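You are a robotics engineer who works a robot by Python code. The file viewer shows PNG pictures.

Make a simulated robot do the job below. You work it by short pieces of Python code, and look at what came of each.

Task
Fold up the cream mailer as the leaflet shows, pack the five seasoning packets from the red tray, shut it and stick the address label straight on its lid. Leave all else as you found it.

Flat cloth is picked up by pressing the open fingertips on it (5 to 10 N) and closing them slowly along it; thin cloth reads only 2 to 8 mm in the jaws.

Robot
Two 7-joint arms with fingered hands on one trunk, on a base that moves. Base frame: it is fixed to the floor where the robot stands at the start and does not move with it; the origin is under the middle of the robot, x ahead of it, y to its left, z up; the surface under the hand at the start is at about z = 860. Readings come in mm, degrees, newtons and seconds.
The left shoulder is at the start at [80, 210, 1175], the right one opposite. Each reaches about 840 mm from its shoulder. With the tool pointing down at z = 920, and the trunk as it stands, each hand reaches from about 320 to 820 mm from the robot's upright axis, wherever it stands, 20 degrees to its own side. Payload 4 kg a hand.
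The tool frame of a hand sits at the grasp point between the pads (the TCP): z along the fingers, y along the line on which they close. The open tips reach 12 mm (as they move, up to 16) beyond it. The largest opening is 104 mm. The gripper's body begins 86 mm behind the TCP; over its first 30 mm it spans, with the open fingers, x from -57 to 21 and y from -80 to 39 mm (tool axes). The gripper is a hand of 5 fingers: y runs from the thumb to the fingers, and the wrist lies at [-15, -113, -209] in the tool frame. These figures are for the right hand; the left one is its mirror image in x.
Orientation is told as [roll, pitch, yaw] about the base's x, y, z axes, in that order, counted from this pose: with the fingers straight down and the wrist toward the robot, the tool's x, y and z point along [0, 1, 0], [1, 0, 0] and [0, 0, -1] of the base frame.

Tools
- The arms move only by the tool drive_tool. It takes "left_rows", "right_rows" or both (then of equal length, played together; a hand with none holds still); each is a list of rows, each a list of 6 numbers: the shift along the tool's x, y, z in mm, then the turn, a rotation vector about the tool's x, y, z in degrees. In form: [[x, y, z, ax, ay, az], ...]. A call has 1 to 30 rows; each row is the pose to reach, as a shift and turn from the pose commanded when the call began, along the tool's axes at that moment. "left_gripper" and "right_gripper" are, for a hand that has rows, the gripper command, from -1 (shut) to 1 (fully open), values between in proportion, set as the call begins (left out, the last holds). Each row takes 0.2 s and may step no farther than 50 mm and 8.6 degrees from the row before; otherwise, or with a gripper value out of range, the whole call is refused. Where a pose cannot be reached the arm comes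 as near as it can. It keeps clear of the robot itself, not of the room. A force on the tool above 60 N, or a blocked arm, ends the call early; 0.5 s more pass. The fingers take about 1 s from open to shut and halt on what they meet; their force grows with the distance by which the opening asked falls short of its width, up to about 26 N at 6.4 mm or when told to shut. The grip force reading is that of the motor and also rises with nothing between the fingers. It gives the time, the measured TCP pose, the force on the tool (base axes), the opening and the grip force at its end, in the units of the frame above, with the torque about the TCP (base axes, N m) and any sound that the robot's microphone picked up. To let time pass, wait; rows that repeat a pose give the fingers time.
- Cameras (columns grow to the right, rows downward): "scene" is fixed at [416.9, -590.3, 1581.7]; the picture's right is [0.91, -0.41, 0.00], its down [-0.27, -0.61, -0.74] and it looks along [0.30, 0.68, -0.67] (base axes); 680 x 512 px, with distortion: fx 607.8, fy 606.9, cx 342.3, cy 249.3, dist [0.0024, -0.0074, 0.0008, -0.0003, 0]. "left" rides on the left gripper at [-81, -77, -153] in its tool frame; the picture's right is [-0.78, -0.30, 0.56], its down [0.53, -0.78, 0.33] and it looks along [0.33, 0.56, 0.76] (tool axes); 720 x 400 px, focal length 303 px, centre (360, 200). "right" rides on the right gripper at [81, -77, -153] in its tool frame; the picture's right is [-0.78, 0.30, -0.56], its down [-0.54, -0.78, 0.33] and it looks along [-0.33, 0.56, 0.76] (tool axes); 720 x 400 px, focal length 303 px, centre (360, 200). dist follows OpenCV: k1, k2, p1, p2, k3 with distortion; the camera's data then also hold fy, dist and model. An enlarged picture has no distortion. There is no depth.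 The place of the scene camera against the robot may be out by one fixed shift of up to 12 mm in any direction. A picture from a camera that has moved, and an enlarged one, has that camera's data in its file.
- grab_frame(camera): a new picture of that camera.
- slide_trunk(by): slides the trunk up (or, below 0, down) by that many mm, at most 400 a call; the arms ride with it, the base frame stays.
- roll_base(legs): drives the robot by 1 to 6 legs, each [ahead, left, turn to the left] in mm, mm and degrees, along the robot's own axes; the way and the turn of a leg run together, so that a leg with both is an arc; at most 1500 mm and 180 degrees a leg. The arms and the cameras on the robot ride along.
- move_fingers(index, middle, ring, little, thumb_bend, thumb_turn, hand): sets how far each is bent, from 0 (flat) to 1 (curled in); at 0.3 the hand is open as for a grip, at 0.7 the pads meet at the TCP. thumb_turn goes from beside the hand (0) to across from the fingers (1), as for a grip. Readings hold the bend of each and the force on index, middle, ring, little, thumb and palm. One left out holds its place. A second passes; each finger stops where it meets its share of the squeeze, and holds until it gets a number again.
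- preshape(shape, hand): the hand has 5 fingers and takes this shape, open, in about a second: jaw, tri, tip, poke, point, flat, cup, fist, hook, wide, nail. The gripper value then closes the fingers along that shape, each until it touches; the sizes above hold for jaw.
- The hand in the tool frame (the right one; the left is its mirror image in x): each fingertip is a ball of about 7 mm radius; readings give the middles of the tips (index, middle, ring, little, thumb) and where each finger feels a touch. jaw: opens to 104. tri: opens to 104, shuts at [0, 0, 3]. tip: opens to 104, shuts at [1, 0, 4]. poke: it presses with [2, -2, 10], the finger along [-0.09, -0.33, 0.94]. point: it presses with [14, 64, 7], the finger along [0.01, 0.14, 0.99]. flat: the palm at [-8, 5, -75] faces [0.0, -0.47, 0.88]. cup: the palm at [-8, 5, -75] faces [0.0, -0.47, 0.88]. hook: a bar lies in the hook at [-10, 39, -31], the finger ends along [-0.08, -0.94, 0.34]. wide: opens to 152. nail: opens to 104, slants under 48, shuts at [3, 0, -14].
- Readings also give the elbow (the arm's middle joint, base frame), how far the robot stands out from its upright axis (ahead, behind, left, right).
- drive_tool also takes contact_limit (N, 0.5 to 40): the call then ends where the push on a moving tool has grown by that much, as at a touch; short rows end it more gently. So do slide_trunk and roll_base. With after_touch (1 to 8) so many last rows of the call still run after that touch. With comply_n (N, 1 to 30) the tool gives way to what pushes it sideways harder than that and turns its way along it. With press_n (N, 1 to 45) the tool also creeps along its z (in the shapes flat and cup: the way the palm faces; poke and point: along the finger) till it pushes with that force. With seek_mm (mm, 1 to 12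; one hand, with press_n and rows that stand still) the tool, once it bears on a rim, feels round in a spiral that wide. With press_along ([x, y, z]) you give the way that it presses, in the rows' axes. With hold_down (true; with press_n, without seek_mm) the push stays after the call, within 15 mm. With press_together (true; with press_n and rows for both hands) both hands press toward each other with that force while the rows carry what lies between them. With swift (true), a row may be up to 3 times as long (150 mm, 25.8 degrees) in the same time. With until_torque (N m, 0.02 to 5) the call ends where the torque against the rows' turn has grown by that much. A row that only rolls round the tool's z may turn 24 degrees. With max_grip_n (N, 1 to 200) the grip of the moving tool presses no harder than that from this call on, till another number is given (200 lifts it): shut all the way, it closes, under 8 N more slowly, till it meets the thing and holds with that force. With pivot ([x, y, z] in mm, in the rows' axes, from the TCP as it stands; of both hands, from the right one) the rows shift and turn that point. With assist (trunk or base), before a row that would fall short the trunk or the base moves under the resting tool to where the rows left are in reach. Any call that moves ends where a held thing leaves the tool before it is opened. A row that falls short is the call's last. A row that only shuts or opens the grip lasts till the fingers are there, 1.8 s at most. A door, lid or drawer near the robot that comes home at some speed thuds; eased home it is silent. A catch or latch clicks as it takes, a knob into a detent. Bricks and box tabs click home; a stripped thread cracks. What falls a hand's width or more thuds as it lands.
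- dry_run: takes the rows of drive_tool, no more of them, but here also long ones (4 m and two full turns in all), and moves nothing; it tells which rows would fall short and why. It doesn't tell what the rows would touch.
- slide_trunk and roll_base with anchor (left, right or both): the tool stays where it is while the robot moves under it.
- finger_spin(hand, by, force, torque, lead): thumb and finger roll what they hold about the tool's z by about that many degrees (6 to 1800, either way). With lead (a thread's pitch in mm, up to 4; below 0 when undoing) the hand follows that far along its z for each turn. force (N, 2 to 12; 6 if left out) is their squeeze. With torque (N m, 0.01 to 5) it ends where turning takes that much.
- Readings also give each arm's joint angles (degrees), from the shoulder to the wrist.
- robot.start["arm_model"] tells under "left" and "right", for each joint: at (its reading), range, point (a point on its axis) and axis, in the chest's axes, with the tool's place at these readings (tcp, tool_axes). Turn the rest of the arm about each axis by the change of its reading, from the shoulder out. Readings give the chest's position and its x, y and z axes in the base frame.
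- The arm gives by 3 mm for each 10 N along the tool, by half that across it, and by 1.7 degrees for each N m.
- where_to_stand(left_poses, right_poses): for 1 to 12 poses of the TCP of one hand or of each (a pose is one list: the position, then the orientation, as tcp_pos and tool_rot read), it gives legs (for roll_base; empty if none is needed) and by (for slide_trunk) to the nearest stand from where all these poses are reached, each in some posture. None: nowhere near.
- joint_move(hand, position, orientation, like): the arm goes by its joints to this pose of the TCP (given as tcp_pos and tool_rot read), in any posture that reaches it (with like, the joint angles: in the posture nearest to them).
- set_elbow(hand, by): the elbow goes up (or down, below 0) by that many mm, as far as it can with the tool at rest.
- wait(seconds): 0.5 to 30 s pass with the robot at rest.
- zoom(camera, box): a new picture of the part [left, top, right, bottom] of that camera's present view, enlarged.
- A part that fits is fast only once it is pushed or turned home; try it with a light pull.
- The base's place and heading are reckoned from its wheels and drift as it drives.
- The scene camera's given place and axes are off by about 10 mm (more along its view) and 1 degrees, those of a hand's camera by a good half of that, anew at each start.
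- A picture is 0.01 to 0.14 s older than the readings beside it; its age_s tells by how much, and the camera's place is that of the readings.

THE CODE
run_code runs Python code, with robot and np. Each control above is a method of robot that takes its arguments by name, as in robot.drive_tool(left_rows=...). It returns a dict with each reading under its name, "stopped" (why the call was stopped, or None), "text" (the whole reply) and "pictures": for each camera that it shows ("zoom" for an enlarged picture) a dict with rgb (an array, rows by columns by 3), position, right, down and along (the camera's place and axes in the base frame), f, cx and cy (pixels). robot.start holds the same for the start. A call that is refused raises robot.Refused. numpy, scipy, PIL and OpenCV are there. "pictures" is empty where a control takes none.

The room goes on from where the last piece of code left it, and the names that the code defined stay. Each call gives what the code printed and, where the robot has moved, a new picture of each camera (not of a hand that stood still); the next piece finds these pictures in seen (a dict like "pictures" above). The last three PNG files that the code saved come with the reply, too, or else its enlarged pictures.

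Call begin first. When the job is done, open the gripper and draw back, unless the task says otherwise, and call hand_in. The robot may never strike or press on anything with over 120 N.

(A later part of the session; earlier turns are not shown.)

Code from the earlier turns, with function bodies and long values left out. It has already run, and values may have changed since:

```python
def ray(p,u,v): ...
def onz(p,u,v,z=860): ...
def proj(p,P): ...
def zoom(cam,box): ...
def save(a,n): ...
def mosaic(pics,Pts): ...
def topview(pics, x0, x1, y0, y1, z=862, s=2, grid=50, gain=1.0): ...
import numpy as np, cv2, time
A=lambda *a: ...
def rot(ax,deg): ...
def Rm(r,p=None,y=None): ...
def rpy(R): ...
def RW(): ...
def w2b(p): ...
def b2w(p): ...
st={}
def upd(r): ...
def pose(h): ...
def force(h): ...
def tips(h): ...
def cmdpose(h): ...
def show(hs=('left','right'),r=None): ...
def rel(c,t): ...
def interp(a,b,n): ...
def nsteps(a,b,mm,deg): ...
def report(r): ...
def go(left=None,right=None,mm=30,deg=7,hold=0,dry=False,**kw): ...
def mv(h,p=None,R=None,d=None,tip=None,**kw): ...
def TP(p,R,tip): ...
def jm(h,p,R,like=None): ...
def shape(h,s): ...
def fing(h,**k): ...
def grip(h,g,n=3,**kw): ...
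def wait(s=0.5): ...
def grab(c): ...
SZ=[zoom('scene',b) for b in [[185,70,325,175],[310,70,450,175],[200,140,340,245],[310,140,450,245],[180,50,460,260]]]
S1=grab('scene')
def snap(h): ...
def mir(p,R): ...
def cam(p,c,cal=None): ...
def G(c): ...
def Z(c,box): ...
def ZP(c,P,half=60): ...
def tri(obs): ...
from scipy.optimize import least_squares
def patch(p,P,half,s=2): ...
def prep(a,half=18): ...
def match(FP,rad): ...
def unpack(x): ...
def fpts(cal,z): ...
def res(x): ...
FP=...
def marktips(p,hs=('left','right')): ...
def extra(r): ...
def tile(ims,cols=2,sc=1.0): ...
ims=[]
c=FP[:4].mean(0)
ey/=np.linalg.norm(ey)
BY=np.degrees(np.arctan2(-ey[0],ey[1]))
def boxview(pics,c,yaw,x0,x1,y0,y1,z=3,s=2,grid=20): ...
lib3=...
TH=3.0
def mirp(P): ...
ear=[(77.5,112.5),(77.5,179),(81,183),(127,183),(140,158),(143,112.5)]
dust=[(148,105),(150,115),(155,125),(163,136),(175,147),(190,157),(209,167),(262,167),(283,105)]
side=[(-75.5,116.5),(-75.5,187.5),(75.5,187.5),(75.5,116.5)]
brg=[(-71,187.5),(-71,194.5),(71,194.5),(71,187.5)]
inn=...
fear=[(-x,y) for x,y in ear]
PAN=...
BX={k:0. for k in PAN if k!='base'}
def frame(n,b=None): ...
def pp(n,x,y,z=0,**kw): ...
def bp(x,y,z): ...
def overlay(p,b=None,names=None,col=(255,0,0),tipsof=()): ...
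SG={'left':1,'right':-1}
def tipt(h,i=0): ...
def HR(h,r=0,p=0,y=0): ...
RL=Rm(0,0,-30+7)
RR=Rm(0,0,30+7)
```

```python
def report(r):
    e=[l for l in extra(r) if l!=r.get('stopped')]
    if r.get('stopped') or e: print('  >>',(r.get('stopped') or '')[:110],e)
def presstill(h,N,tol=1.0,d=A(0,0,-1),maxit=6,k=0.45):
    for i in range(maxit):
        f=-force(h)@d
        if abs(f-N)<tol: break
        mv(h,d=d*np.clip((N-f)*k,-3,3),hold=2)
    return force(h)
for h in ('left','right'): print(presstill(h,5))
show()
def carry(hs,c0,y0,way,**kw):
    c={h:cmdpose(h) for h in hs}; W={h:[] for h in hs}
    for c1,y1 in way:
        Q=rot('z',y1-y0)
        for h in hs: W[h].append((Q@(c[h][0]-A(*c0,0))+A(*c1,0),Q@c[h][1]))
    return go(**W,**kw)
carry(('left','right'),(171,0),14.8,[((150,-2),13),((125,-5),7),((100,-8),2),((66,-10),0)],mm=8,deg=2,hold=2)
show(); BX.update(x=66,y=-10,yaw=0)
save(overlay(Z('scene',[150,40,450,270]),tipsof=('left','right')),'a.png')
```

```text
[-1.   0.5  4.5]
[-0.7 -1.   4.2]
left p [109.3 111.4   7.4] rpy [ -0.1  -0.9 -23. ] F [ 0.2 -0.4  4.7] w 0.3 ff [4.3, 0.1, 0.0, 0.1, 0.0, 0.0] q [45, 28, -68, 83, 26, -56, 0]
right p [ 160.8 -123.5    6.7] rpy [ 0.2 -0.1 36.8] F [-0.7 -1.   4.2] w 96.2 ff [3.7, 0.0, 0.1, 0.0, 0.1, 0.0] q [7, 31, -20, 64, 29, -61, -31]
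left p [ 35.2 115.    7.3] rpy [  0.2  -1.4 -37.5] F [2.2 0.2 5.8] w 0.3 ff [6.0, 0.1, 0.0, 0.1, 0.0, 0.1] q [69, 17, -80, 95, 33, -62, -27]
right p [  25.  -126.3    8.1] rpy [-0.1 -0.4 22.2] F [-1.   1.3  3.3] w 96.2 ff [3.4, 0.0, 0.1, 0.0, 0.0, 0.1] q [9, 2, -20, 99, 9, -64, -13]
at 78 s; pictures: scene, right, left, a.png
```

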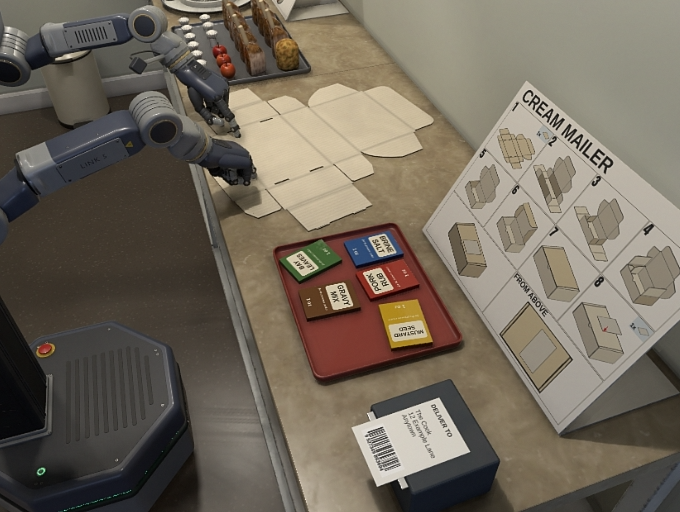

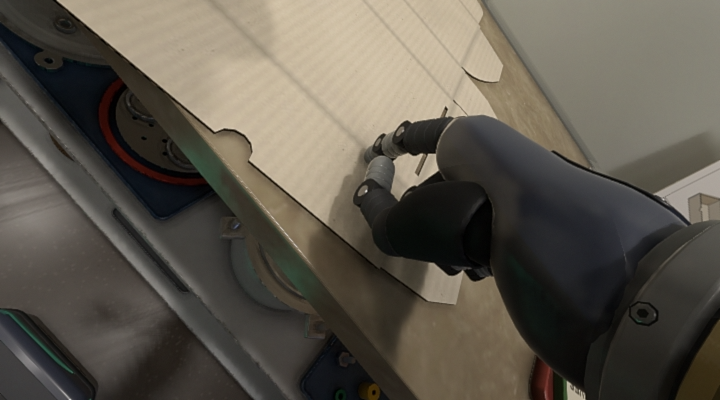

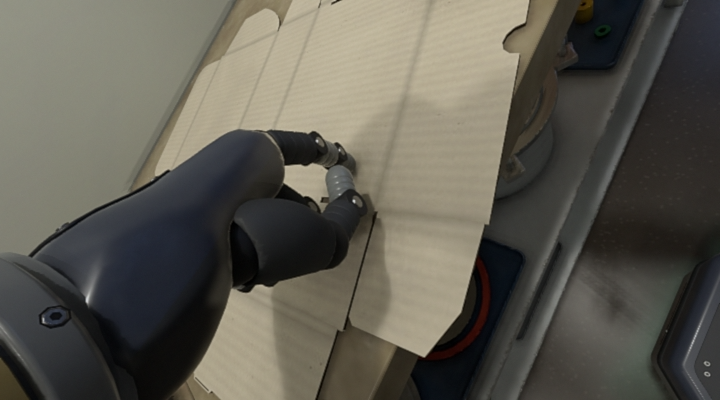

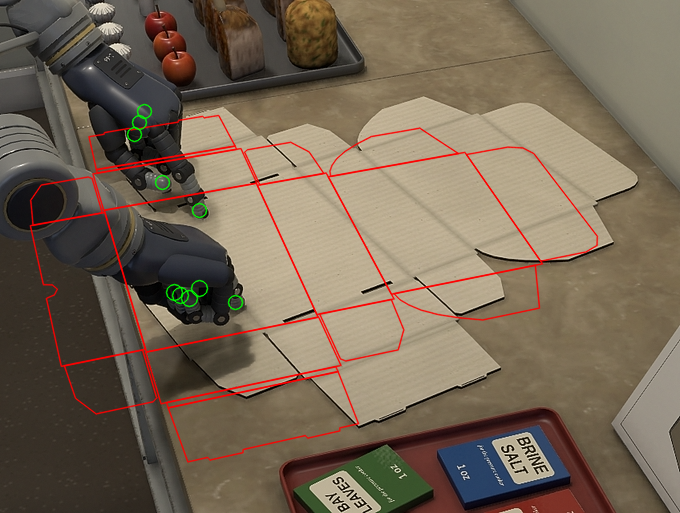

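```python
def fit(keys,obs,apply=True):
    "obs: (pic, panel, x, y, u, v) corners on the face toward the camera"
    def f(v):
        b={**BX,**dict(zip(keys,v))}; e=[]
        for p,n,x,y,u,w in obs:
            R,t=frame(n,b); P=R@A(x,y,0)+t; P=P+R[:,2]*TH/2*np.sign((p['position']-P)@R[:,2])
            e+=list((proj(p,P)-A(u,w))*((P-p['position'])@p['along'])/p['f'])
        return np.array(e+list((v-v0)*0.003))
    v0=np.array([BX[k] for k in keys],float); s=least_squares(f,v0,loss='soft_l1',f_scale=2)
    print({k:round(float(a),1) for k,a in zip(keys,s.x)},'res mm',np.round(s.fun[:2*len(obs)],1).tolist())
    if apply: BX.update(dict(zip(keys,map(float,s.x))))
ZA=Z('scene',[150,40,450,270])
fit(['x','y','yaw'],[(ZA,'Ir',68.5,-263,500,368),(ZA,'Ir',-68.5,-263,358,423),(ZA,'Dr',262,-167,612,241),(ZA,'Dl',262,167,409,98)])
go(left=(cmdpose('left')[0]+A(0,0,50),cmdpose('left')[1]),right=(cmdpose('right')[0]+A(0,0,50),cmdpose('right')[1]))
shape('left','flat');shape('right','flat');wait(1)
RL=Rm(0,3,-25+7); RR=Rm(0,3,25+7)
go(left=TP(bp(25,80,30),RL,tipt('left',1)),right=TP(bp(25,-80,30),RR,tipt('right',1)))
for h in ('left','right'):
    r=mv(h,d=[0,0,-28],mm=2,contact_limit=3); print(presstill(h,6,k=0.6)); show(h); print(tips(h)[:3,2])
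save(overlay(Z('scene',[150,40,450,270]),tipsof=('left','right')),'a.png')
```

```text
{'x': 130.6, 'y': -7.7, 'yaw': 15.2} res mm [-0.4, -0.6, 1.1, 4.4, -4.8, -0.6, 1.6, -0.5]
  >> stopped in row 14 (left hand): the force on the tool changed by as much as was asked; the commanded pose now l []
[-0.8 -1.7  5.3]
left p [ 30.5 100.9  -8. ] rpy [  0.    1.8 -18.4] F [-0.8 -1.7  5.3] w 96.2 ff [0.0, 5.5, 0.0, 0.0, 0.0, 0.0] q [66, 7, -79, 96, 9, -62, -4]
[15.1  8.7 13.3]
  >> stopped in row 14 (right hand): the force on the tool changed by as much as was asked; the commanded pose now  []
[-1.6  0.7  6.6]
right p [  82.  -125.1   -9.1] rpy [ 0.1  1.6 31.9] F [-1.6  0.7  6.6] w 0.1 ff [0.0, 6.0, 0.1, 0.1, 0.0, 0.1] q [9, 15, -19, 82, 19, -64, -25]
[13.1  8.2 11.4]
at 96 s; pictures: scene, right, left, a.png
```

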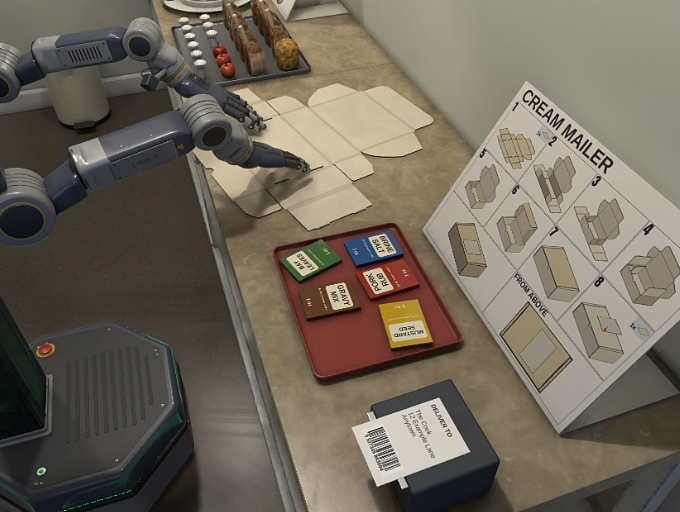

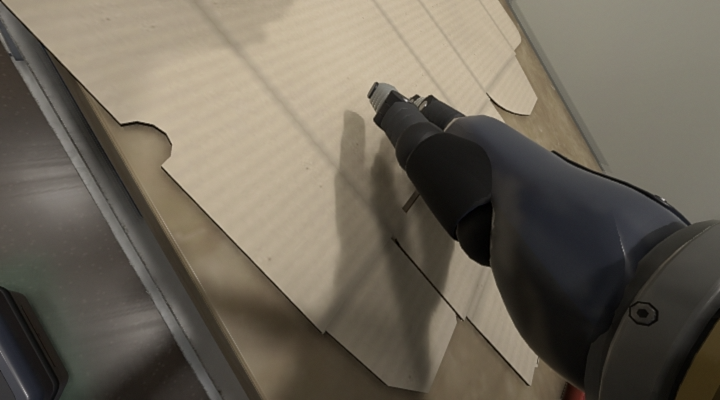

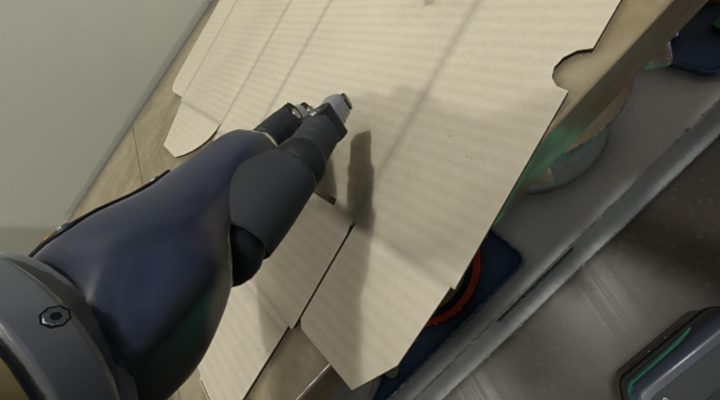

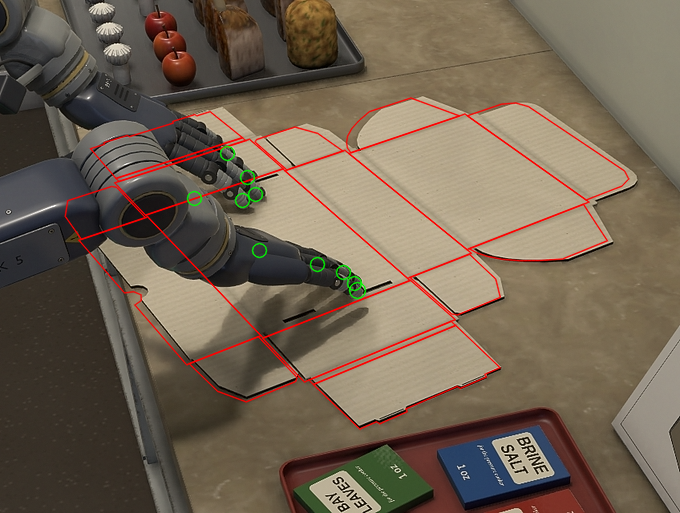

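```python
lib4=r'''
from scipy.optimize import least_squares
from scipy.ndimage import map_coordinates
from matplotlib.path import Path as MPath
'''
try: exec(lib4)
except Exception as e: print(e)
lib4=r'''
from scipy.optimize import least_squares
from scipy.ndimage import map_coordinates
def inpoly(P,q): return cv2.pointPolygonTest(np.array(P,np.float32),(float(q[0]),float(q[1])),False)>=0
EDG=[]
for n in PAN:
    P=np.array(PAN[n][3],float)
    for i in range(len(P)):
        a,b=P[i],P[(i+1)%len(P)]; Ln=np.linalg.norm(b-a)
        if Ln<8: continue
        t=(b-a)/Ln; nr=A(t[1],-t[0])
        if inpoly(P,(a+b)/2+nr*0.5): nr=-nr
        for s in np.arange(3,Ln-2,6):
            q=a+t*s
            if not any(inpoly(PAN[m][3],q+nr*4) for m in PAN): EDG.append((n,q,nr))
def efit(pics,keys,names=None,rads=(12,6,3),pol=True,verbose=True):
    E=[e for e in EDG if names is None or e[0] in names]
    gs=[np.log(np.maximum(cv2.GaussianBlur(cv2.cvtColor(p['rgb'],cv2.COLOR_RGB2GRAY).astype(np.float32),(0,0),0.7),3)) for p in pics]
    def pts(b,p):
        fr={n:frame(n,b) for n in set(e[0] for e in E)}
        R=np.array([fr[e[0]][0] for e in E]);t=np.array([fr[e[0]][1] for e in E])
        P=np.einsum('nij,nj->ni',R[:,:,:2],np.array([e[1] for e in E]))+t
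        P+=R[:,:,2]*TH/2*np.sign(np.einsum('ni,ni->n',p['position']-P,R[:,:,2]))[:,None]
        return P,np.einsum('nij,nj->ni',R[:,:,:2],np.array([e[2] for e in E])),R[:,:,2]
    for rad in rads:
        D=[]
        for p,g in zip(pics,gs):
            P,N,Zn=pts(BX,p); uv=proj(p,P); T=proj(p,P+np.cross(Zn,N))-uv; nn=np.stack([T[:,1],-T[:,0]],1); nn/=np.linalg.norm(nn,axis=1)[:,None]
            nn*=np.sign(np.einsum('ni,ni->n',nn,proj(p,P+N)-uv))[:,None]
            dep=(P-p['position'])@p['along']; sc=p['f']/np.maximum(dep,1)
            s=np.linspace(-1,1,61)[None]*(rad*sc[:,None]+2); Q=uv[:,None]+s[...,None]*nn[:,None]
            val=lambda Q: map_coordinates(g,[Q[...,1],Q[...,0]],order=1,mode='nearest')
            a_,b_=val(Q-nn[:,None]*1.0),val(Q+nn[:,None]*1.0)
            gr=np.exp(a_)-np.exp(b_)
            if not pol: gr=abs(gr)
            k=gr.argmax(1); i=np.arange(len(k)); h,w=g.shape
            ok=(gr[i,k]>10)&(k>0)&(k<60)&(dep>30)&(uv[:,0]>3)&(uv[:,0]<w-3)&(uv[:,1]>3)&(uv[:,1]<h-3)&(val(Q[i,k]-nn*3)>np.log(85))
            D.append((ok,Q[i,k],nn,sc))
        def f(v):
            b={**BX,**dict(zip(keys,v))}
            return np.concatenate([(np.einsum('ni,ni->n',proj(p,pts(b,p)[0])-q,nn)/sc)[ok] for p,(ok,q,nn,sc) in zip(pics,D)]+[(v-v0)*0.05])
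        v0=np.array([BX[k] for k in keys],float); s=least_squares(f,v0,loss='cauchy',f_scale=max(rad/5,0.7)); BX.update(dict(zip(keys,map(float,s.x))))
    if verbose: print('efit',{k:round(BX[k],1) for k in keys},'n',len(s.fun),'med',round(float(np.median(abs(s.fun))),2))
'''
open('lib4.py','w').write(lib4); exec(lib4)
ZA=Z('scene',[150,40,450,270]); efit([ZA],['x','y','yaw'])
x0,y0,w0=BX['x'],BX['y'],BX['yaw']
carry(('left','right'),(x0,y0),w0,[((x0-25,y0),w0-6)],mm=5,deg=1.5,hold=2); show()
ZA=Z('scene',[150,40,450,270]); BX.update(x=x0-25,yaw=w0-6); efit([ZA],['x','y','yaw'],rads=(25,12,6,3))
save(overlay(ZA,tipsof=('left','right')),'a.png')
```

```text
No module named 'matplotlib'
efit {'x': 138.4, 'y': -3.1, 'yaw': 13.7} n 279 med 0.2
left p [ 16.1 111.2  -8.1] rpy [ -0.1   1.4 -24.1] F [-1.   0.4  1.9] w 96.2 ff [0.0, 2.4, 0.0, 0.0, 0.1, 0.1] q [76, -3, -77, 98, 12, -65, -25]
right p [  43.3 -118.9   -8.8] rpy [ 0.1  1.7 25.8] F [2.2 0.7 5.6] w 0.1 ff [0.0, 6.3, 0.0, 0.0, 0.1, 0.0] q [7, 7, -20, 90, 12, -63, -16]
efit {'x': 130.7, 'y': -3.6, 'yaw': 12.4} n 256 med 0.16
at 98 s; pictures: scene, right, left, a.png
```

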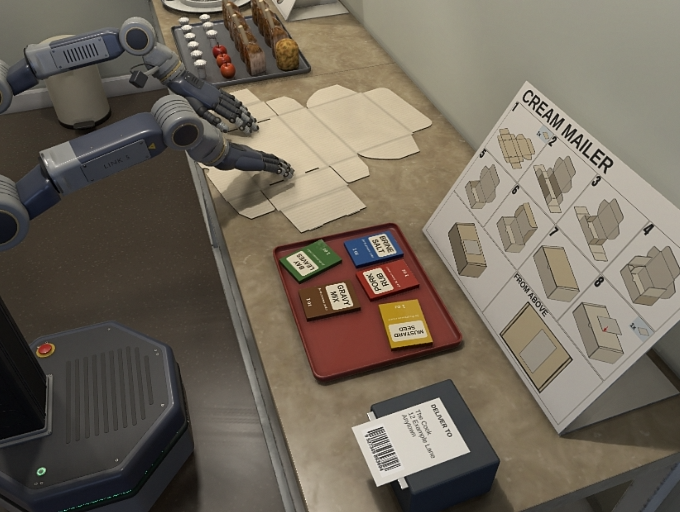

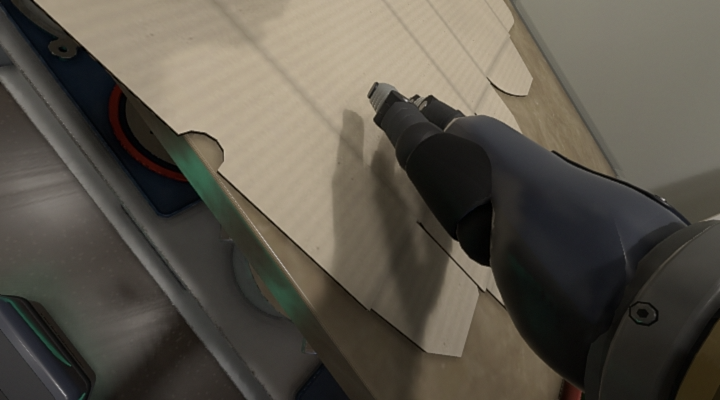

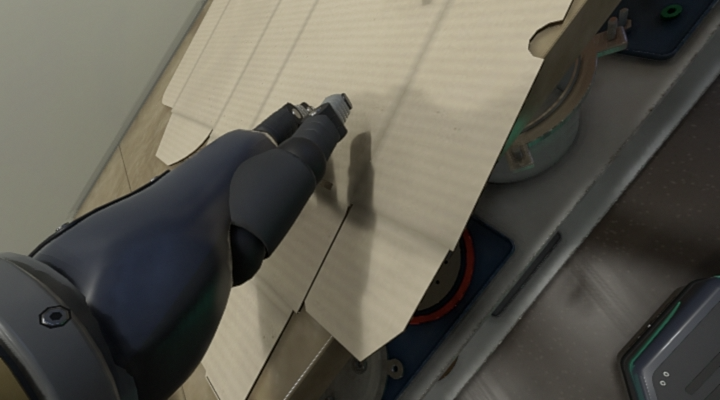

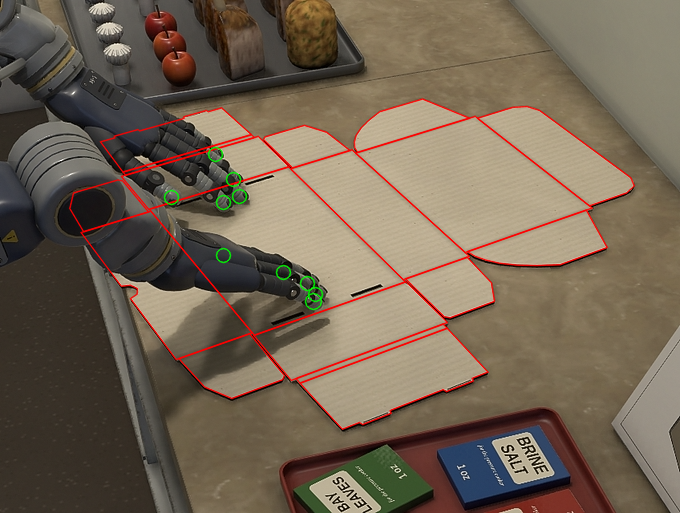

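```python
def both(d,**kw): return go(**{h:(cmdpose(h)[0]+np.array(d,float),cmdpose(h)[1]) for h in ('left','right')},**kw)
def touch(h,d,lim=2.5,mm=1.5):
    r=mv(h,d=d,mm=mm,contact_limit=lim); return bool(r['stopped'])
def fix(h,P,i=0,n=2,tol=0.8):
    for k in range(n):
        e=np.asarray(P,float)-tips(h)[i]
        if np.linalg.norm(e)<tol: break
        mv(h,d=e,hold=1)
both([0,0,60]); shape('left','point');shape('right','point');wait(2)
RL=Rm(0,0,-15+6); RR=Rm(0,0,15+6)
go(left=TP(bp(154,152,25),RL,tipt('left')),right=TP(bp(154,-152,25),RR,tipt('right')))
for h in ('left','right'):
    fix(h,bp(154,152*SG[h],16)); touch(h,[0,0,-16]); print(h,tips(h)[0],force(h))
save(overlay(Z('scene',[230,60,410,200]),tipsof=('left','right')),'a.png')
```

```text
>> stopped in row 11 (left hand): the force on the tool changed by as much as was asked; the commanded pose now l []
left [248.2 178.5   5.8] [-0.4 -0.3  2.8]
  >> stopped in row 10 (right hand): the force on the tool changed by as much as was asked; the commanded pose now  []
right [ 316.1 -117.3    6.1] [-1.2 -0.   1.2]
at 115 s; pictures: scene, right, left, a.png
```

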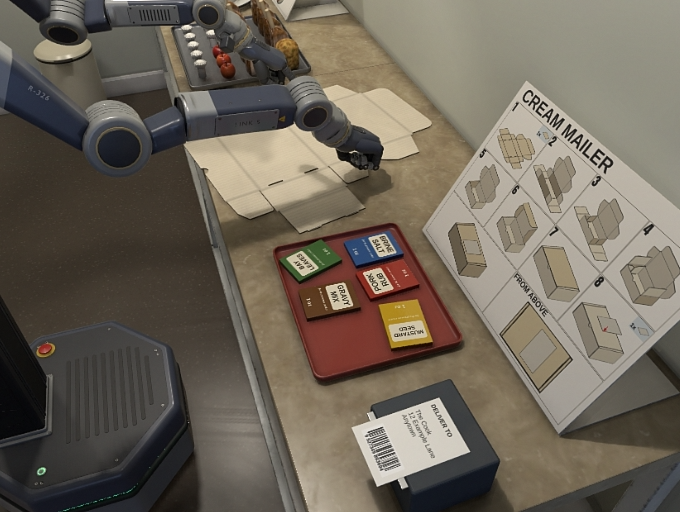

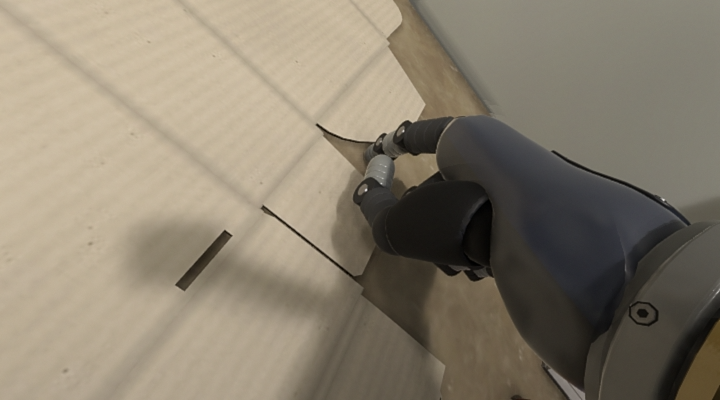

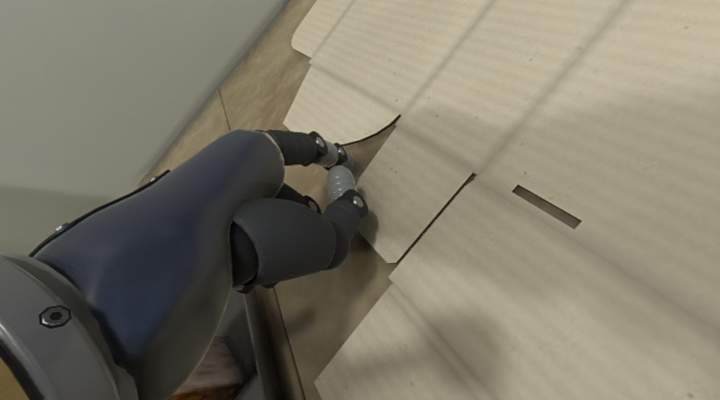

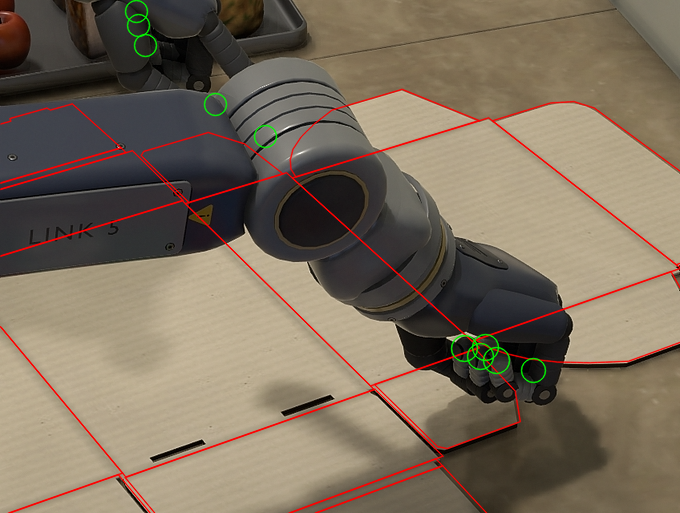

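```python
x0,y0,w0=BX['x'],BX['y'],BX['yaw']
# tips are about 7 mm behind the ears' edges
c0=bp(7,0,0)[:2]
carry(('left','right'),c0,w0,[((120,-5),11),((100,-8),5),((80,-10),1),((66,-10),0)],mm=6,deg=1.5,hold=1); show()
print(tips('left')[0],tips('right')[0])
both([0,0,70])
ZA=Z('scene',[150,40,450,270]); BX.update(x=66,y=-10,yaw=0); efit([ZA,G('left'),G('right')],['x','y','yaw'],rads=(20,12,6,3))
save(overlay(ZA,tipsof=('left','right')),'a.png')
```

```text
left p [159.  178.7   5.3] rpy [ -0.3  -0.5 -21.2] F [-0.4 -0.5  1.3] w 95.9 ff [1.3, 0.0, 0.0, 0.0, 0.1, 0.0] q [43, 37, -62, 71, 37, -53, -9]
right p [ 155.5 -184.2    5.3] rpy [ 0.5 -0.5  8.2] F [0.1 0.5 0.3] w 96.1 ff [0.9, 0.0, 0.1, 0.0, 0.0, 0.0] q [7, 24, -14, 74, 8, -59, -3]
[210.3 143.3   5.6] [ 213.4 -163.     6.1]
efit {'x': 66.5, 'y': -4.9, 'yaw': 0.6} n 402 med 0.34
at 120 s; pictures: scene, right, left, a.png
```

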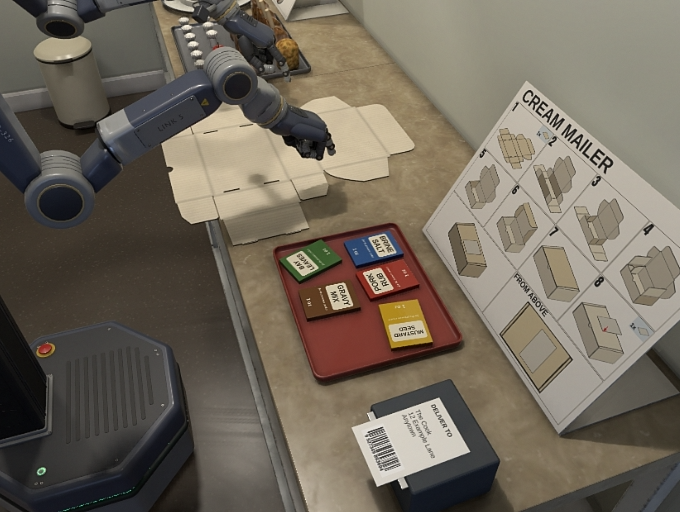

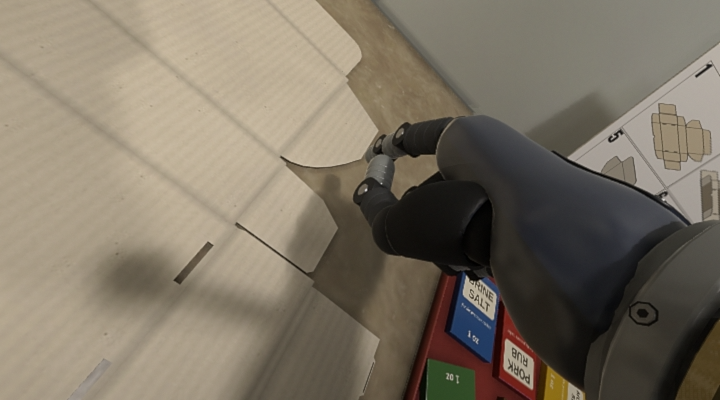

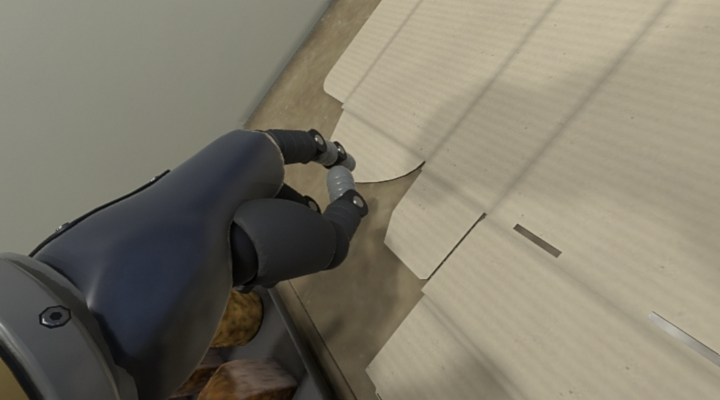

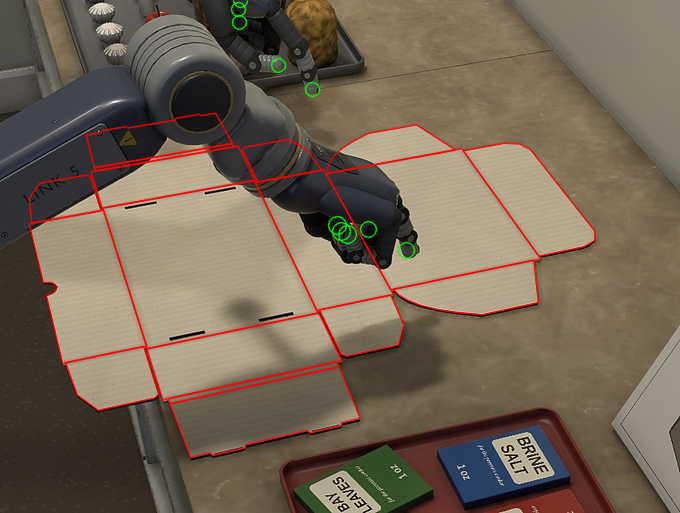

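```python
lib5=r'''
MCP=np.array([[11,19,-69],[-11,22,-67],[-33,19,-69],[-54,12,-73.]])
def hand_spheres(h,ft=None):
    ft=np.array(st[h+'_fingertips'] if ft is None else ft,float).copy(); sx=A(1 if h=='right' else -1,1,1); ft*=sx
    S=[];N=[]
    def seg(a,b,r,n,name):
        for s in np.linspace(0,1,n): S.append(list(a+(b-a)*s)+[r]); N.append(name)
    a0=np.radians(28)
    for i in range(4):
        def fk(q):
            an=a0+np.cumsum([q[0],q[1],q[1]*.8]); return MCP[i,1:]+np.cumsum(np.stack([np.cos(an),np.sin(an)],1)*A(45,25,20)[:,None],0)
        q=least_squares(lambda q:fk(q)[2]-ft[i,1:],[.6,.6],bounds=([-.4,0],[1.7,1.9])).x; J=fk(q)
        P=[MCP[i],A(MCP[i,0]*.6+ft[i,0]*.4,*J[0]),A(MCP[i,0]*.25+ft[i,0]*.75,*J[1]),ft[i]]
        seg(P[0],P[1],10,5,'f%dp'%i); seg(P[1],P[2],8.5,3,'f%dm'%i); seg(P[2],P[3]*.5+P[2]*.5,7.5,2,'f%dd'%i); S.append(list(ft[i])+[7]); N.append('tip%d'%i)
        seg(MCP[i]-A(0,8,4),MCP[i]*A(.7,0,0)+A(-5,-48,-112),15,6,'palm')
    tb=A(14,-36,-88); d=ft[4]-tb; L=np.linalg.norm(d); bul=np.sqrt(max(0,98**2-L**2))*.42
    n=A(0.0,-1,0.45) if ft[4,0]<30 else A(1,-.4,0); n=n-d*(n@d)/L**2; n/=np.linalg.norm(n)
    m1=tb+d*.33+n*bul*.85; m2=tb+d*.72+n*bul*.8
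    seg(tb,m1,14,4,'thp'); seg(m1,m2,10.5,4,'thm'); seg(m2,m2*.4+ft[4]*.6,8.5,3,'thd'); S.append(list(ft[4])+[7.5]); N.append('tip4')
    seg(A(-15,-58,-132),A(-15,-113,-209),40,4,'wrist'); seg(A(50,-77,-153),A(81,-77,-153),22,2,'cam')
    S=np.array(S); S[:,:3]*=sx; return S,N
def pdist(P,n,b=None):
    R,t=frame(n,b); q=(P-t)@R; poly=np.array(PAN[n][3],np.float32)
    d=np.array([max(0,-cv2.pointPolygonTest(poly,(float(x),float(y)),True)) for x,y,_ in q])
    return np.hypot(d,np.maximum(abs(q[:,2])-TH/2,0))
EDGE_X=-14
def world(h,ps,HS=None):
    S,N=HS or hand_spheres(h); return S[:,:3]@ps[1].T+ps[0],S[:,3],N
def clear(h,ps,b=None,HS=None,thr=6,skip=()):
    P,r,N=world(h,ps,HS); b={**BX,**(b or {})}; out={}
    ds={n:pdist(P,n,b)-r for n in PAN if n not in skip}
    ds['table']=np.hypot(np.maximum(EDGE_X-P[:,0],0),np.maximum(P[:,2],0))-r
    for n,d in ds.items():
        i=d.argmin()
        if d[i]<thr: out[n]=(N[i],round(float(d[i])))
    return out
def hclear(pl,pr,HL=None,HR_=None):
    P,r,N=world('left',pl,HL);Q,s,M_=world('right',pr,HR_)
    d=np.linalg.norm(P[:,None]-Q[None],axis=2)-r[:,None]-s[None]; i,j=np.unravel_index(d.argmin(),d.shape); return N[i],M_[j],round(float(d[i,j]))
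def drawhand(p,h,im=None):
    im=p['rgb'].copy() if im is None else im; P,r,N=world(h,pose(h))
    for c,rr in zip(P,r):
        u,v=proj(p,c); cv2.circle(im,(int(u),int(v)),int(rr*p['f']/((c-p['position'])@p['along'])),(0,255,0),1,cv2.LINE_AA)
    return im
FLAT=np.array([[11.1,93.0,-21.0],[-11.6,105.8,-18.8],[-33.0,98.1,-24.2],[-55.2,76.2,-35.9],[40.5,56.9,-47.8]])
POINT=np.array([[13.5,63,0.2],[-10.2,-7.0,-57.6],[-25.4,-9.8,-63.0],[-36.5,-10.1,-66.8],[18.2,30.9,-26.5]])
def mx(h,T): return np.asarray(T,float)*A(1 if h=='right' else -1,1,1)
'''
open('lib5.py','w').write(lib5); exec(lib5)
RL=Rm(0,20,-75); HL=TP(bp(20,30,10),RL,tipt('left'))
for F in (0,60,90,130): print('L',F,clear('left',HL,{'F':F}))
HSf=hand_spheres('right',FLAT); RR=Rm(0,-10,35)
def arcF(a,r=52,y=-45): return pp('F',-75-r,y,-8.5,F=a)
start=TP(pp('F',-150,-45,-22),RR,FLAT[2]); way=[start,TP(pp('F',-127,-45,-22),RR,FLAT[2])]+[TP(arcF(a),RR,FLAT[2]) for a in range(0,131,10)]
print(clear('right',way[0],HS=HSf),clear('right',way[1],HS=HSf))
for a,w in zip(range(0,131,10),way[2:]): print(a,clear('right',w,{'F':a},HSf),hclear(HL,w,None,HSf))
go(left=HL,dry=True)
go(right=[(start[0]+A(0,0,100),RR)]+way,dry=True)
save(drawhand(ZP('scene',pose('right')[0]+A(-30,0,60),90),'right'),'a.png')
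```

```text
L 0 {'base': ('tip0', 0), 'table': ('tip0', 3)}
L 60 {'base': ('tip0', 0), 'table': ('tip0', 3)}
L 90 {'base': ('tip0', 0), 'table': ('tip0', 3)}
L 130 {'base': ('tip0', 0), 'table': ('tip0', 3)}
{} {'F': ('f3m', -8)}
0 {'F': ('f2m', -8)} ('tip0', 'tip1', 148)
10 {'F': ('tip3', -6)} ('tip0', 'tip1', 148)
20 {'F': ('f3d', -6)} ('tip0', 'tip1', 147)
30 {'F': ('f3d', -8)} ('f0m', 'tip1', 144)
40 {'F': ('f3d', -6)} ('f0m', 'tip1', 139)
50 {'F': ('f3d', -3)} ('f0m', 'tip1', 134)
60 {'F': ('f3m', 0)} ('f0m', 'tip1', 128)
70 {'F': ('tip2', 0)} ('f0p', 'tip1', 121)
80 {'F': ('tip2', 0)} ('f0p', 'tip1', 113)
90 {'F': ('tip2', 0)} ('f0p', 'tip1', 104)
100 {'F': ('tip2', 0)} ('f0p', 'tip1', 96)
110 {'F': ('tip2', 0)} ('f0p', 'tip1', 88)
120 {'F': ('tip2', 0)} ('f0p', 'tip1', 80)
130 {'F': ('tip2', 0)} ('f0p', 'tip1', 73)
every row is in reach
left fingertips at the last pose, as now bent (base frame): [[665.0, 488.0, 872.0], [681.0, 537.0, 949.0], [695.0, 540.0, 956.0], [708.0, 541.0, 959.0], [657.0, 507.0, 908.0]]
every row is in reach
right fingertips at the last pose, as now bent (base frame): [[542.0, 440.0, 875.0], [485.0, 381.0, 920.0], [490.0, 366.0, 924.0], [495.0, 355.0, 929.0], [508.0, 426.0, 896.0]]
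at 120 s; pictures: scene, a.png
```

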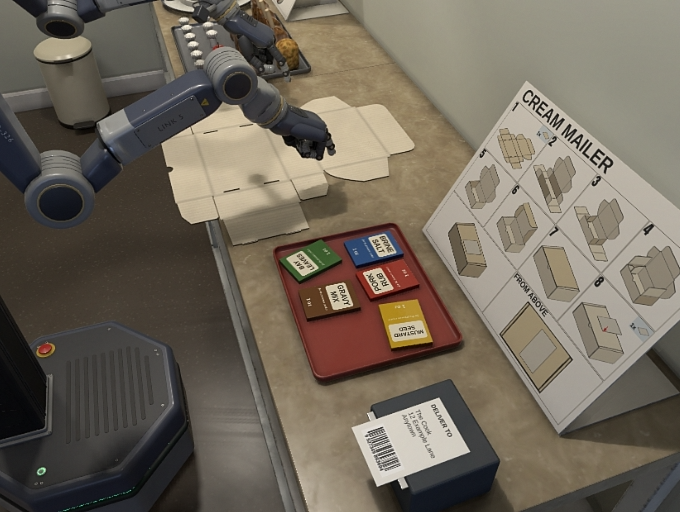

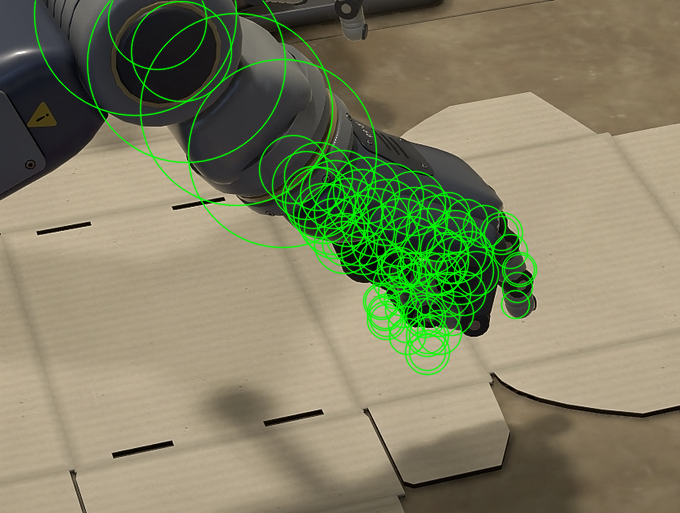

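```python
mv('right',TP(bp(-170,-60,90),RR,FLAT[2])[0],RR); shape('right','flat')
mv('left',HL[0]+A(0,0,40),RL); mv('left',HL[0]+A(0,0,8),RL); touch('left',[0,0,-15]); print(presstill('left',10,tol=1.5)); show('left')
way=[TP(pp('F',-175,-45,60),RR,FLAT[2]),TP(pp('F',-175,-45,-36),RR,FLAT[2]),TP(pp('F',-127,-45,-36),RR,FLAT[2])]
go(right=way); show('right')
for a0 in (0,30,60):
    go(right=[TP(arcF(a),RR,FLAT[2]) for a in range(a0+10,a0+31,10)],mm=6,hold=3); print(a0+30,force('right'),st['right_finger forces'],force('left'))
ZA=Z('scene',[130,60,370,245]); BX['F']=90
save(overlay(ZA),'a.png')
```

```text
>> stopped in row 7 (left hand): the force on the tool changed by as much as was asked; the commanded pose now li []
[-0.9  1.6 10.2]
left p [88.1 86.7 29.7] rpy [  0.   18.5 -75.2] F [-0.9  1.6 10.2] w 0.0 ff [10.1, 0.1, 0.1, 0.1, 0.0, 0.0] q [27, 51, -70, 67, 59, -76, -43]
right p [-153.4  -79.5  -73.5] rpy [  0.1 -10.1  35. ] F [ 0.2 -0.2 -0.1] w 0.0 ff [0.0, 0.1, 0.0, 0.1, 0.0, 0.1] q [-7, -35, -9, 102, 27, -26, -43]
30 [-2.5 -1.7 -3.8] [0.0, 0.0, 4.2, 0.0, 0.0, 0.0] [ 1.2  2.8 12.4]
60 [-2.9 -0.7 -3.8] [0.1, 0.0, 4.2, 0.0, 0.0, 0.0] [ 3.4 -0.7 12.7]
90 [-4.  -0.2 -2.5] [0.1, 0.0, 4.4, 0.0, 0.0, 0.0] [ 4.5 -2.2 11.2]
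at 142 s; pictures: scene, right, left, a.png
```

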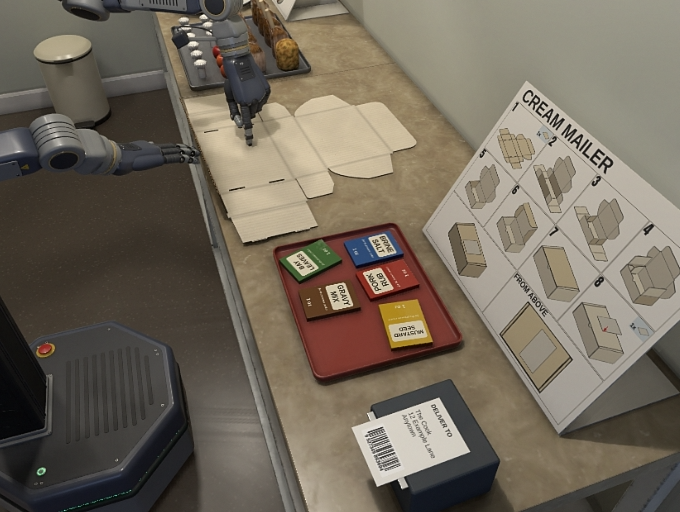

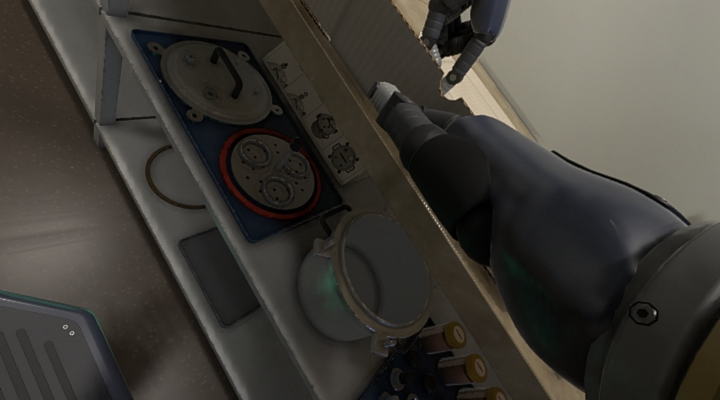

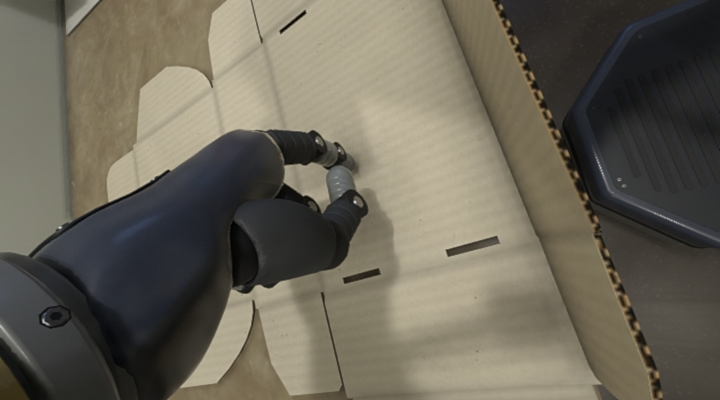

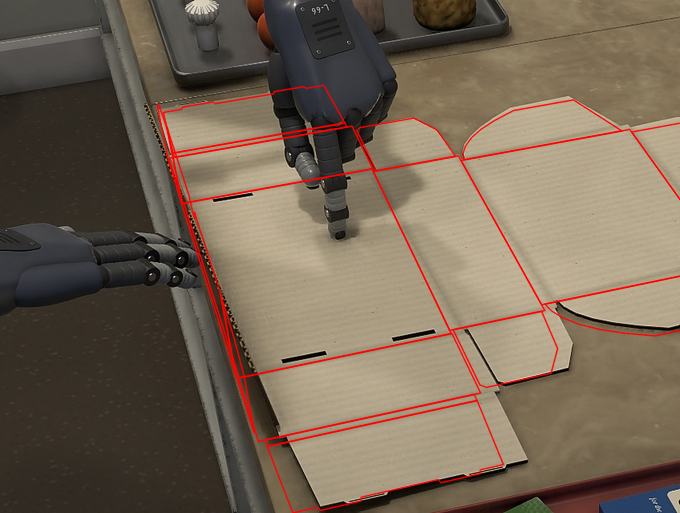

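```python
FLATN=['base','B','L','T','BEl','BEr','Dl','Dr','Sl','Sr','Il','Ir']
efit([ZA,G('left')],['x','y','yaw','z','pitch','roll'],names=FLATN,rads=(15,8,4))
print(tips('right')[2], pp('F',-127,-45,-8.5))
go(right=[TP(arcF(a),RR,FLAT[2]) for a in (80,70,60)],mm=6,hold=3); print(force('right'),st['right_finger forces'])
mv('right',d=[-50,0,0]); wait(2)
ZA=Z('scene',[130,60,370,245]); efit([ZA,G('left')],['x','y','yaw','z','pitch','roll'],names=FLATN,rads=(8,4))
BX['F']=60; efit([ZA,G('left')],['F'],names=['F','FEl','FEr'],rads=(20,10,4))
save(overlay(ZA),'a.png')
```

```text
efit {'x': 72.5, 'y': -7.7, 'yaw': 2.9, 'z': 1.4, 'pitch': 0.3, 'roll': 0.1} n 268 med 0.48
[-20.3 -48.1  55.1] [ -8.3 -56.9  55.3]
[-2.3 -0.5 -0.8] [0.0, 0.0, 1.4, 0.0, 0.0, 0.0]
efit {'x': 77.6, 'y': -10.8, 'yaw': 5.8, 'z': 0.1, 'pitch': 0.1, 'roll': 0.1} n 264 med 0.33
efit {'F': 47.5} n 101 med 0.22
at 147 s; pictures: scene, right, left, a.png
```

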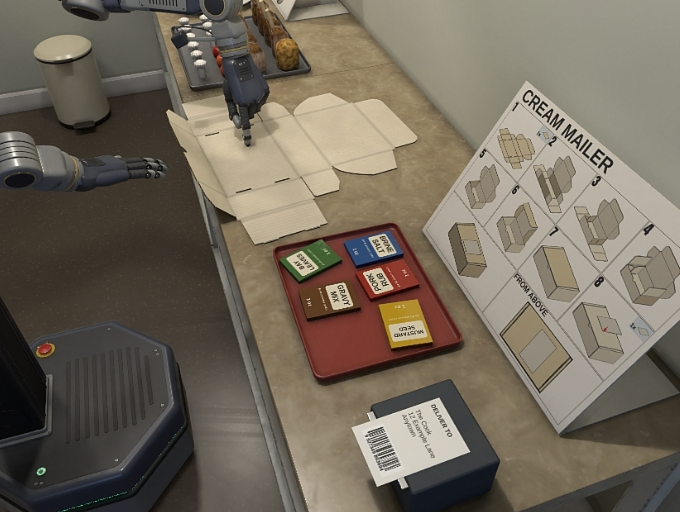

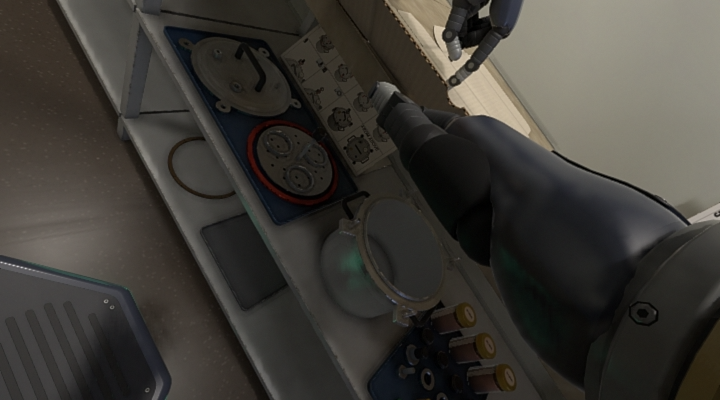

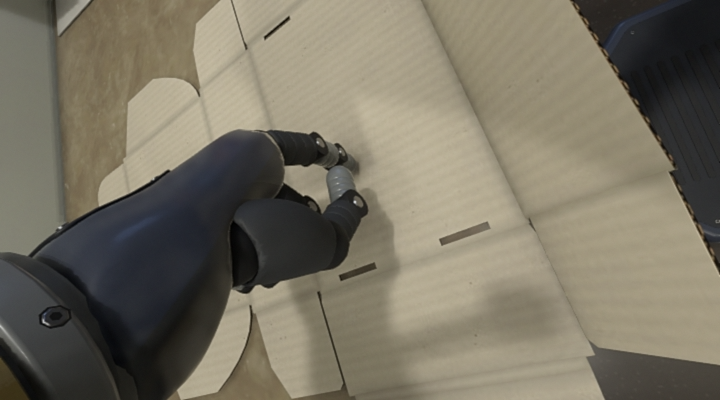

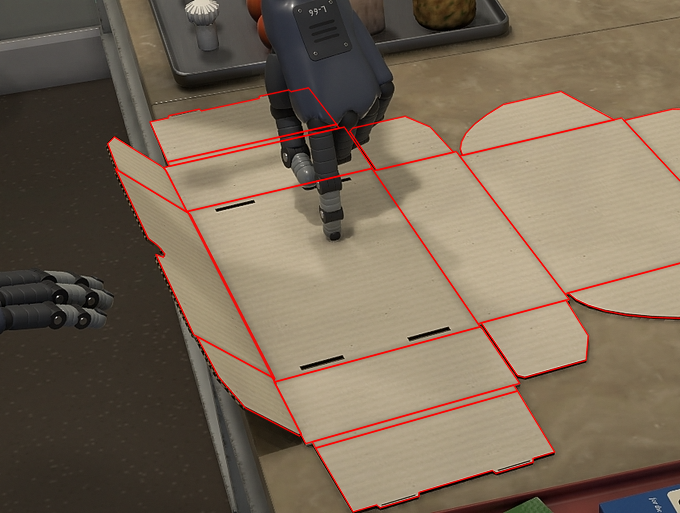

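```python
BX.update(z=0,pitch=0,roll=0)
def tiltB(al):
    c=bp(75,0,0)-rot('z',BX['yaw'])@rot('y',al)@A(75,0,0)
    return dict(x=c[0],y=c[1],z=c[2],pitch=al,B=al)
RR=Rm(0,15,75+BX['yaw']); HRp=TP(bp(103,5,10),RR,POINT[0]); HSp=hand_spheres('right',POINT)
RL=Rm(0,-10,-35); FL=mx('left',FLAT); HSl=hand_spheres('left',FL)
way=[]
for al in range(0,66,8):
    b=tiltB(al); w=TP(pp('F',-110,25,-8.5,**b),RL,FL[2]); way.append(w)
    print(al,clear('right',HRp,b,HSp),clear('left',w,b,HSl),hclear(w,HRp,HSl,HSp))
go(right=[(HRp[0]+A(-100,-100,150),RR),HRp],dry=True)
go(left=[(way[0][0]+A(-40,0,120),RL),(way[0][0]+A(-40,0,0),RL)]+way,dry=True)
```

```text
Traceback (most recent call last):
  File "code22", line 10, in <module>
    b=tiltB(al); w=TP(pp('F',-110,25,-8.5,**b),RL,FL[2]); way.append(w)
                      ~~^^^^^^^^^^^^^^^^^^^^^^
TypeError: pp() got multiple values for argument 'x'
at 147 s; pictures: none, as the robot has not moved
```

```python
def pp(n,a,b,c=0,/,**kw):
    R,t=frame(n,{**BX,**kw}); return R@A(a,b,c)+t
way=[]
for al in range(0,66,8):
    b=tiltB(al); w=TP(pp('F',-110,25,-8.5,**b),RL,FL[2]); way.append(w)
    print(al,clear('right',HRp,b,HSp),clear('left',w,b,HSl),hclear(w,HRp,HSl,HSp))
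go(right=[(HRp[0]+A(-100,-100,150),RR),HRp],dry=True)
go(left=[(way[0][0]+A(-40,0,120),RL),(way[0][0]+A(-40,0,0),RL)]+way,dry=True)
```

```text
0 {'B': ('tip0', 0), 'table': ('tip0', 3)} {'F': ('f3m', -8)} ('tip2', 'thd', 188)
8 {'B': ('tip0', 0), 'table': ('tip0', 3)} {'F': ('f3m', -8)} ('tip1', 'cam', 178)
16 {'B': ('tip0', 0), 'table': ('tip0', 3)} {'F': ('f3m', -5)} ('tip1', 'cam', 157)
24 {'B': ('tip0', 0), 'table': ('tip0', 3)} {'F': ('f3m', -2)} ('tip1', 'cam', 135)
32 {'B': ('tip0', 0), 'table': ('tip0', 3)} {'F': ('tip2', 0)} ('tip1', 'cam', 113)
40 {'B': ('tip0', 0), 'table': ('tip0', 3)} {'F': ('tip2', 0)} ('tip1', 'cam', 92)
48 {'B': ('tip0', 0), 'table': ('tip0', 3)} {'F': ('tip2', 0)} ('tip1', 'cam', 73)
56 {'F': ('cam', -18), 'B': ('tip0', 0), 'table': ('tip0', 3)} {'F': ('tip2', 0)} ('tip1', 'cam', 58)
64 {'F': ('cam', -13), 'B': ('tip0', 0), 'table': ('tip0', 3)} {'F': ('tip2', 0)} ('tip0', 'cam', 47)
every row is in reach
right fingertips at the last pose, as now bent (base frame): [[769.0, 493.0, 884.0], [793.0, 499.0, 879.0], [813.0, 486.0, 886.0], [830.0, 463.0, 903.0], [733.0, 473.0, 919.0]]
every row is in reach
left fingertips at the last pose, as now bent (base frame): [[612.0, 459.0, 1000.0], [568.0, 528.0, 1044.0], [574.0, 542.0, 1049.0], [582.0, 552.0, 1053.0], [582.0, 480.0, 1021.0]]
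at 147 s; pictures: scene
```

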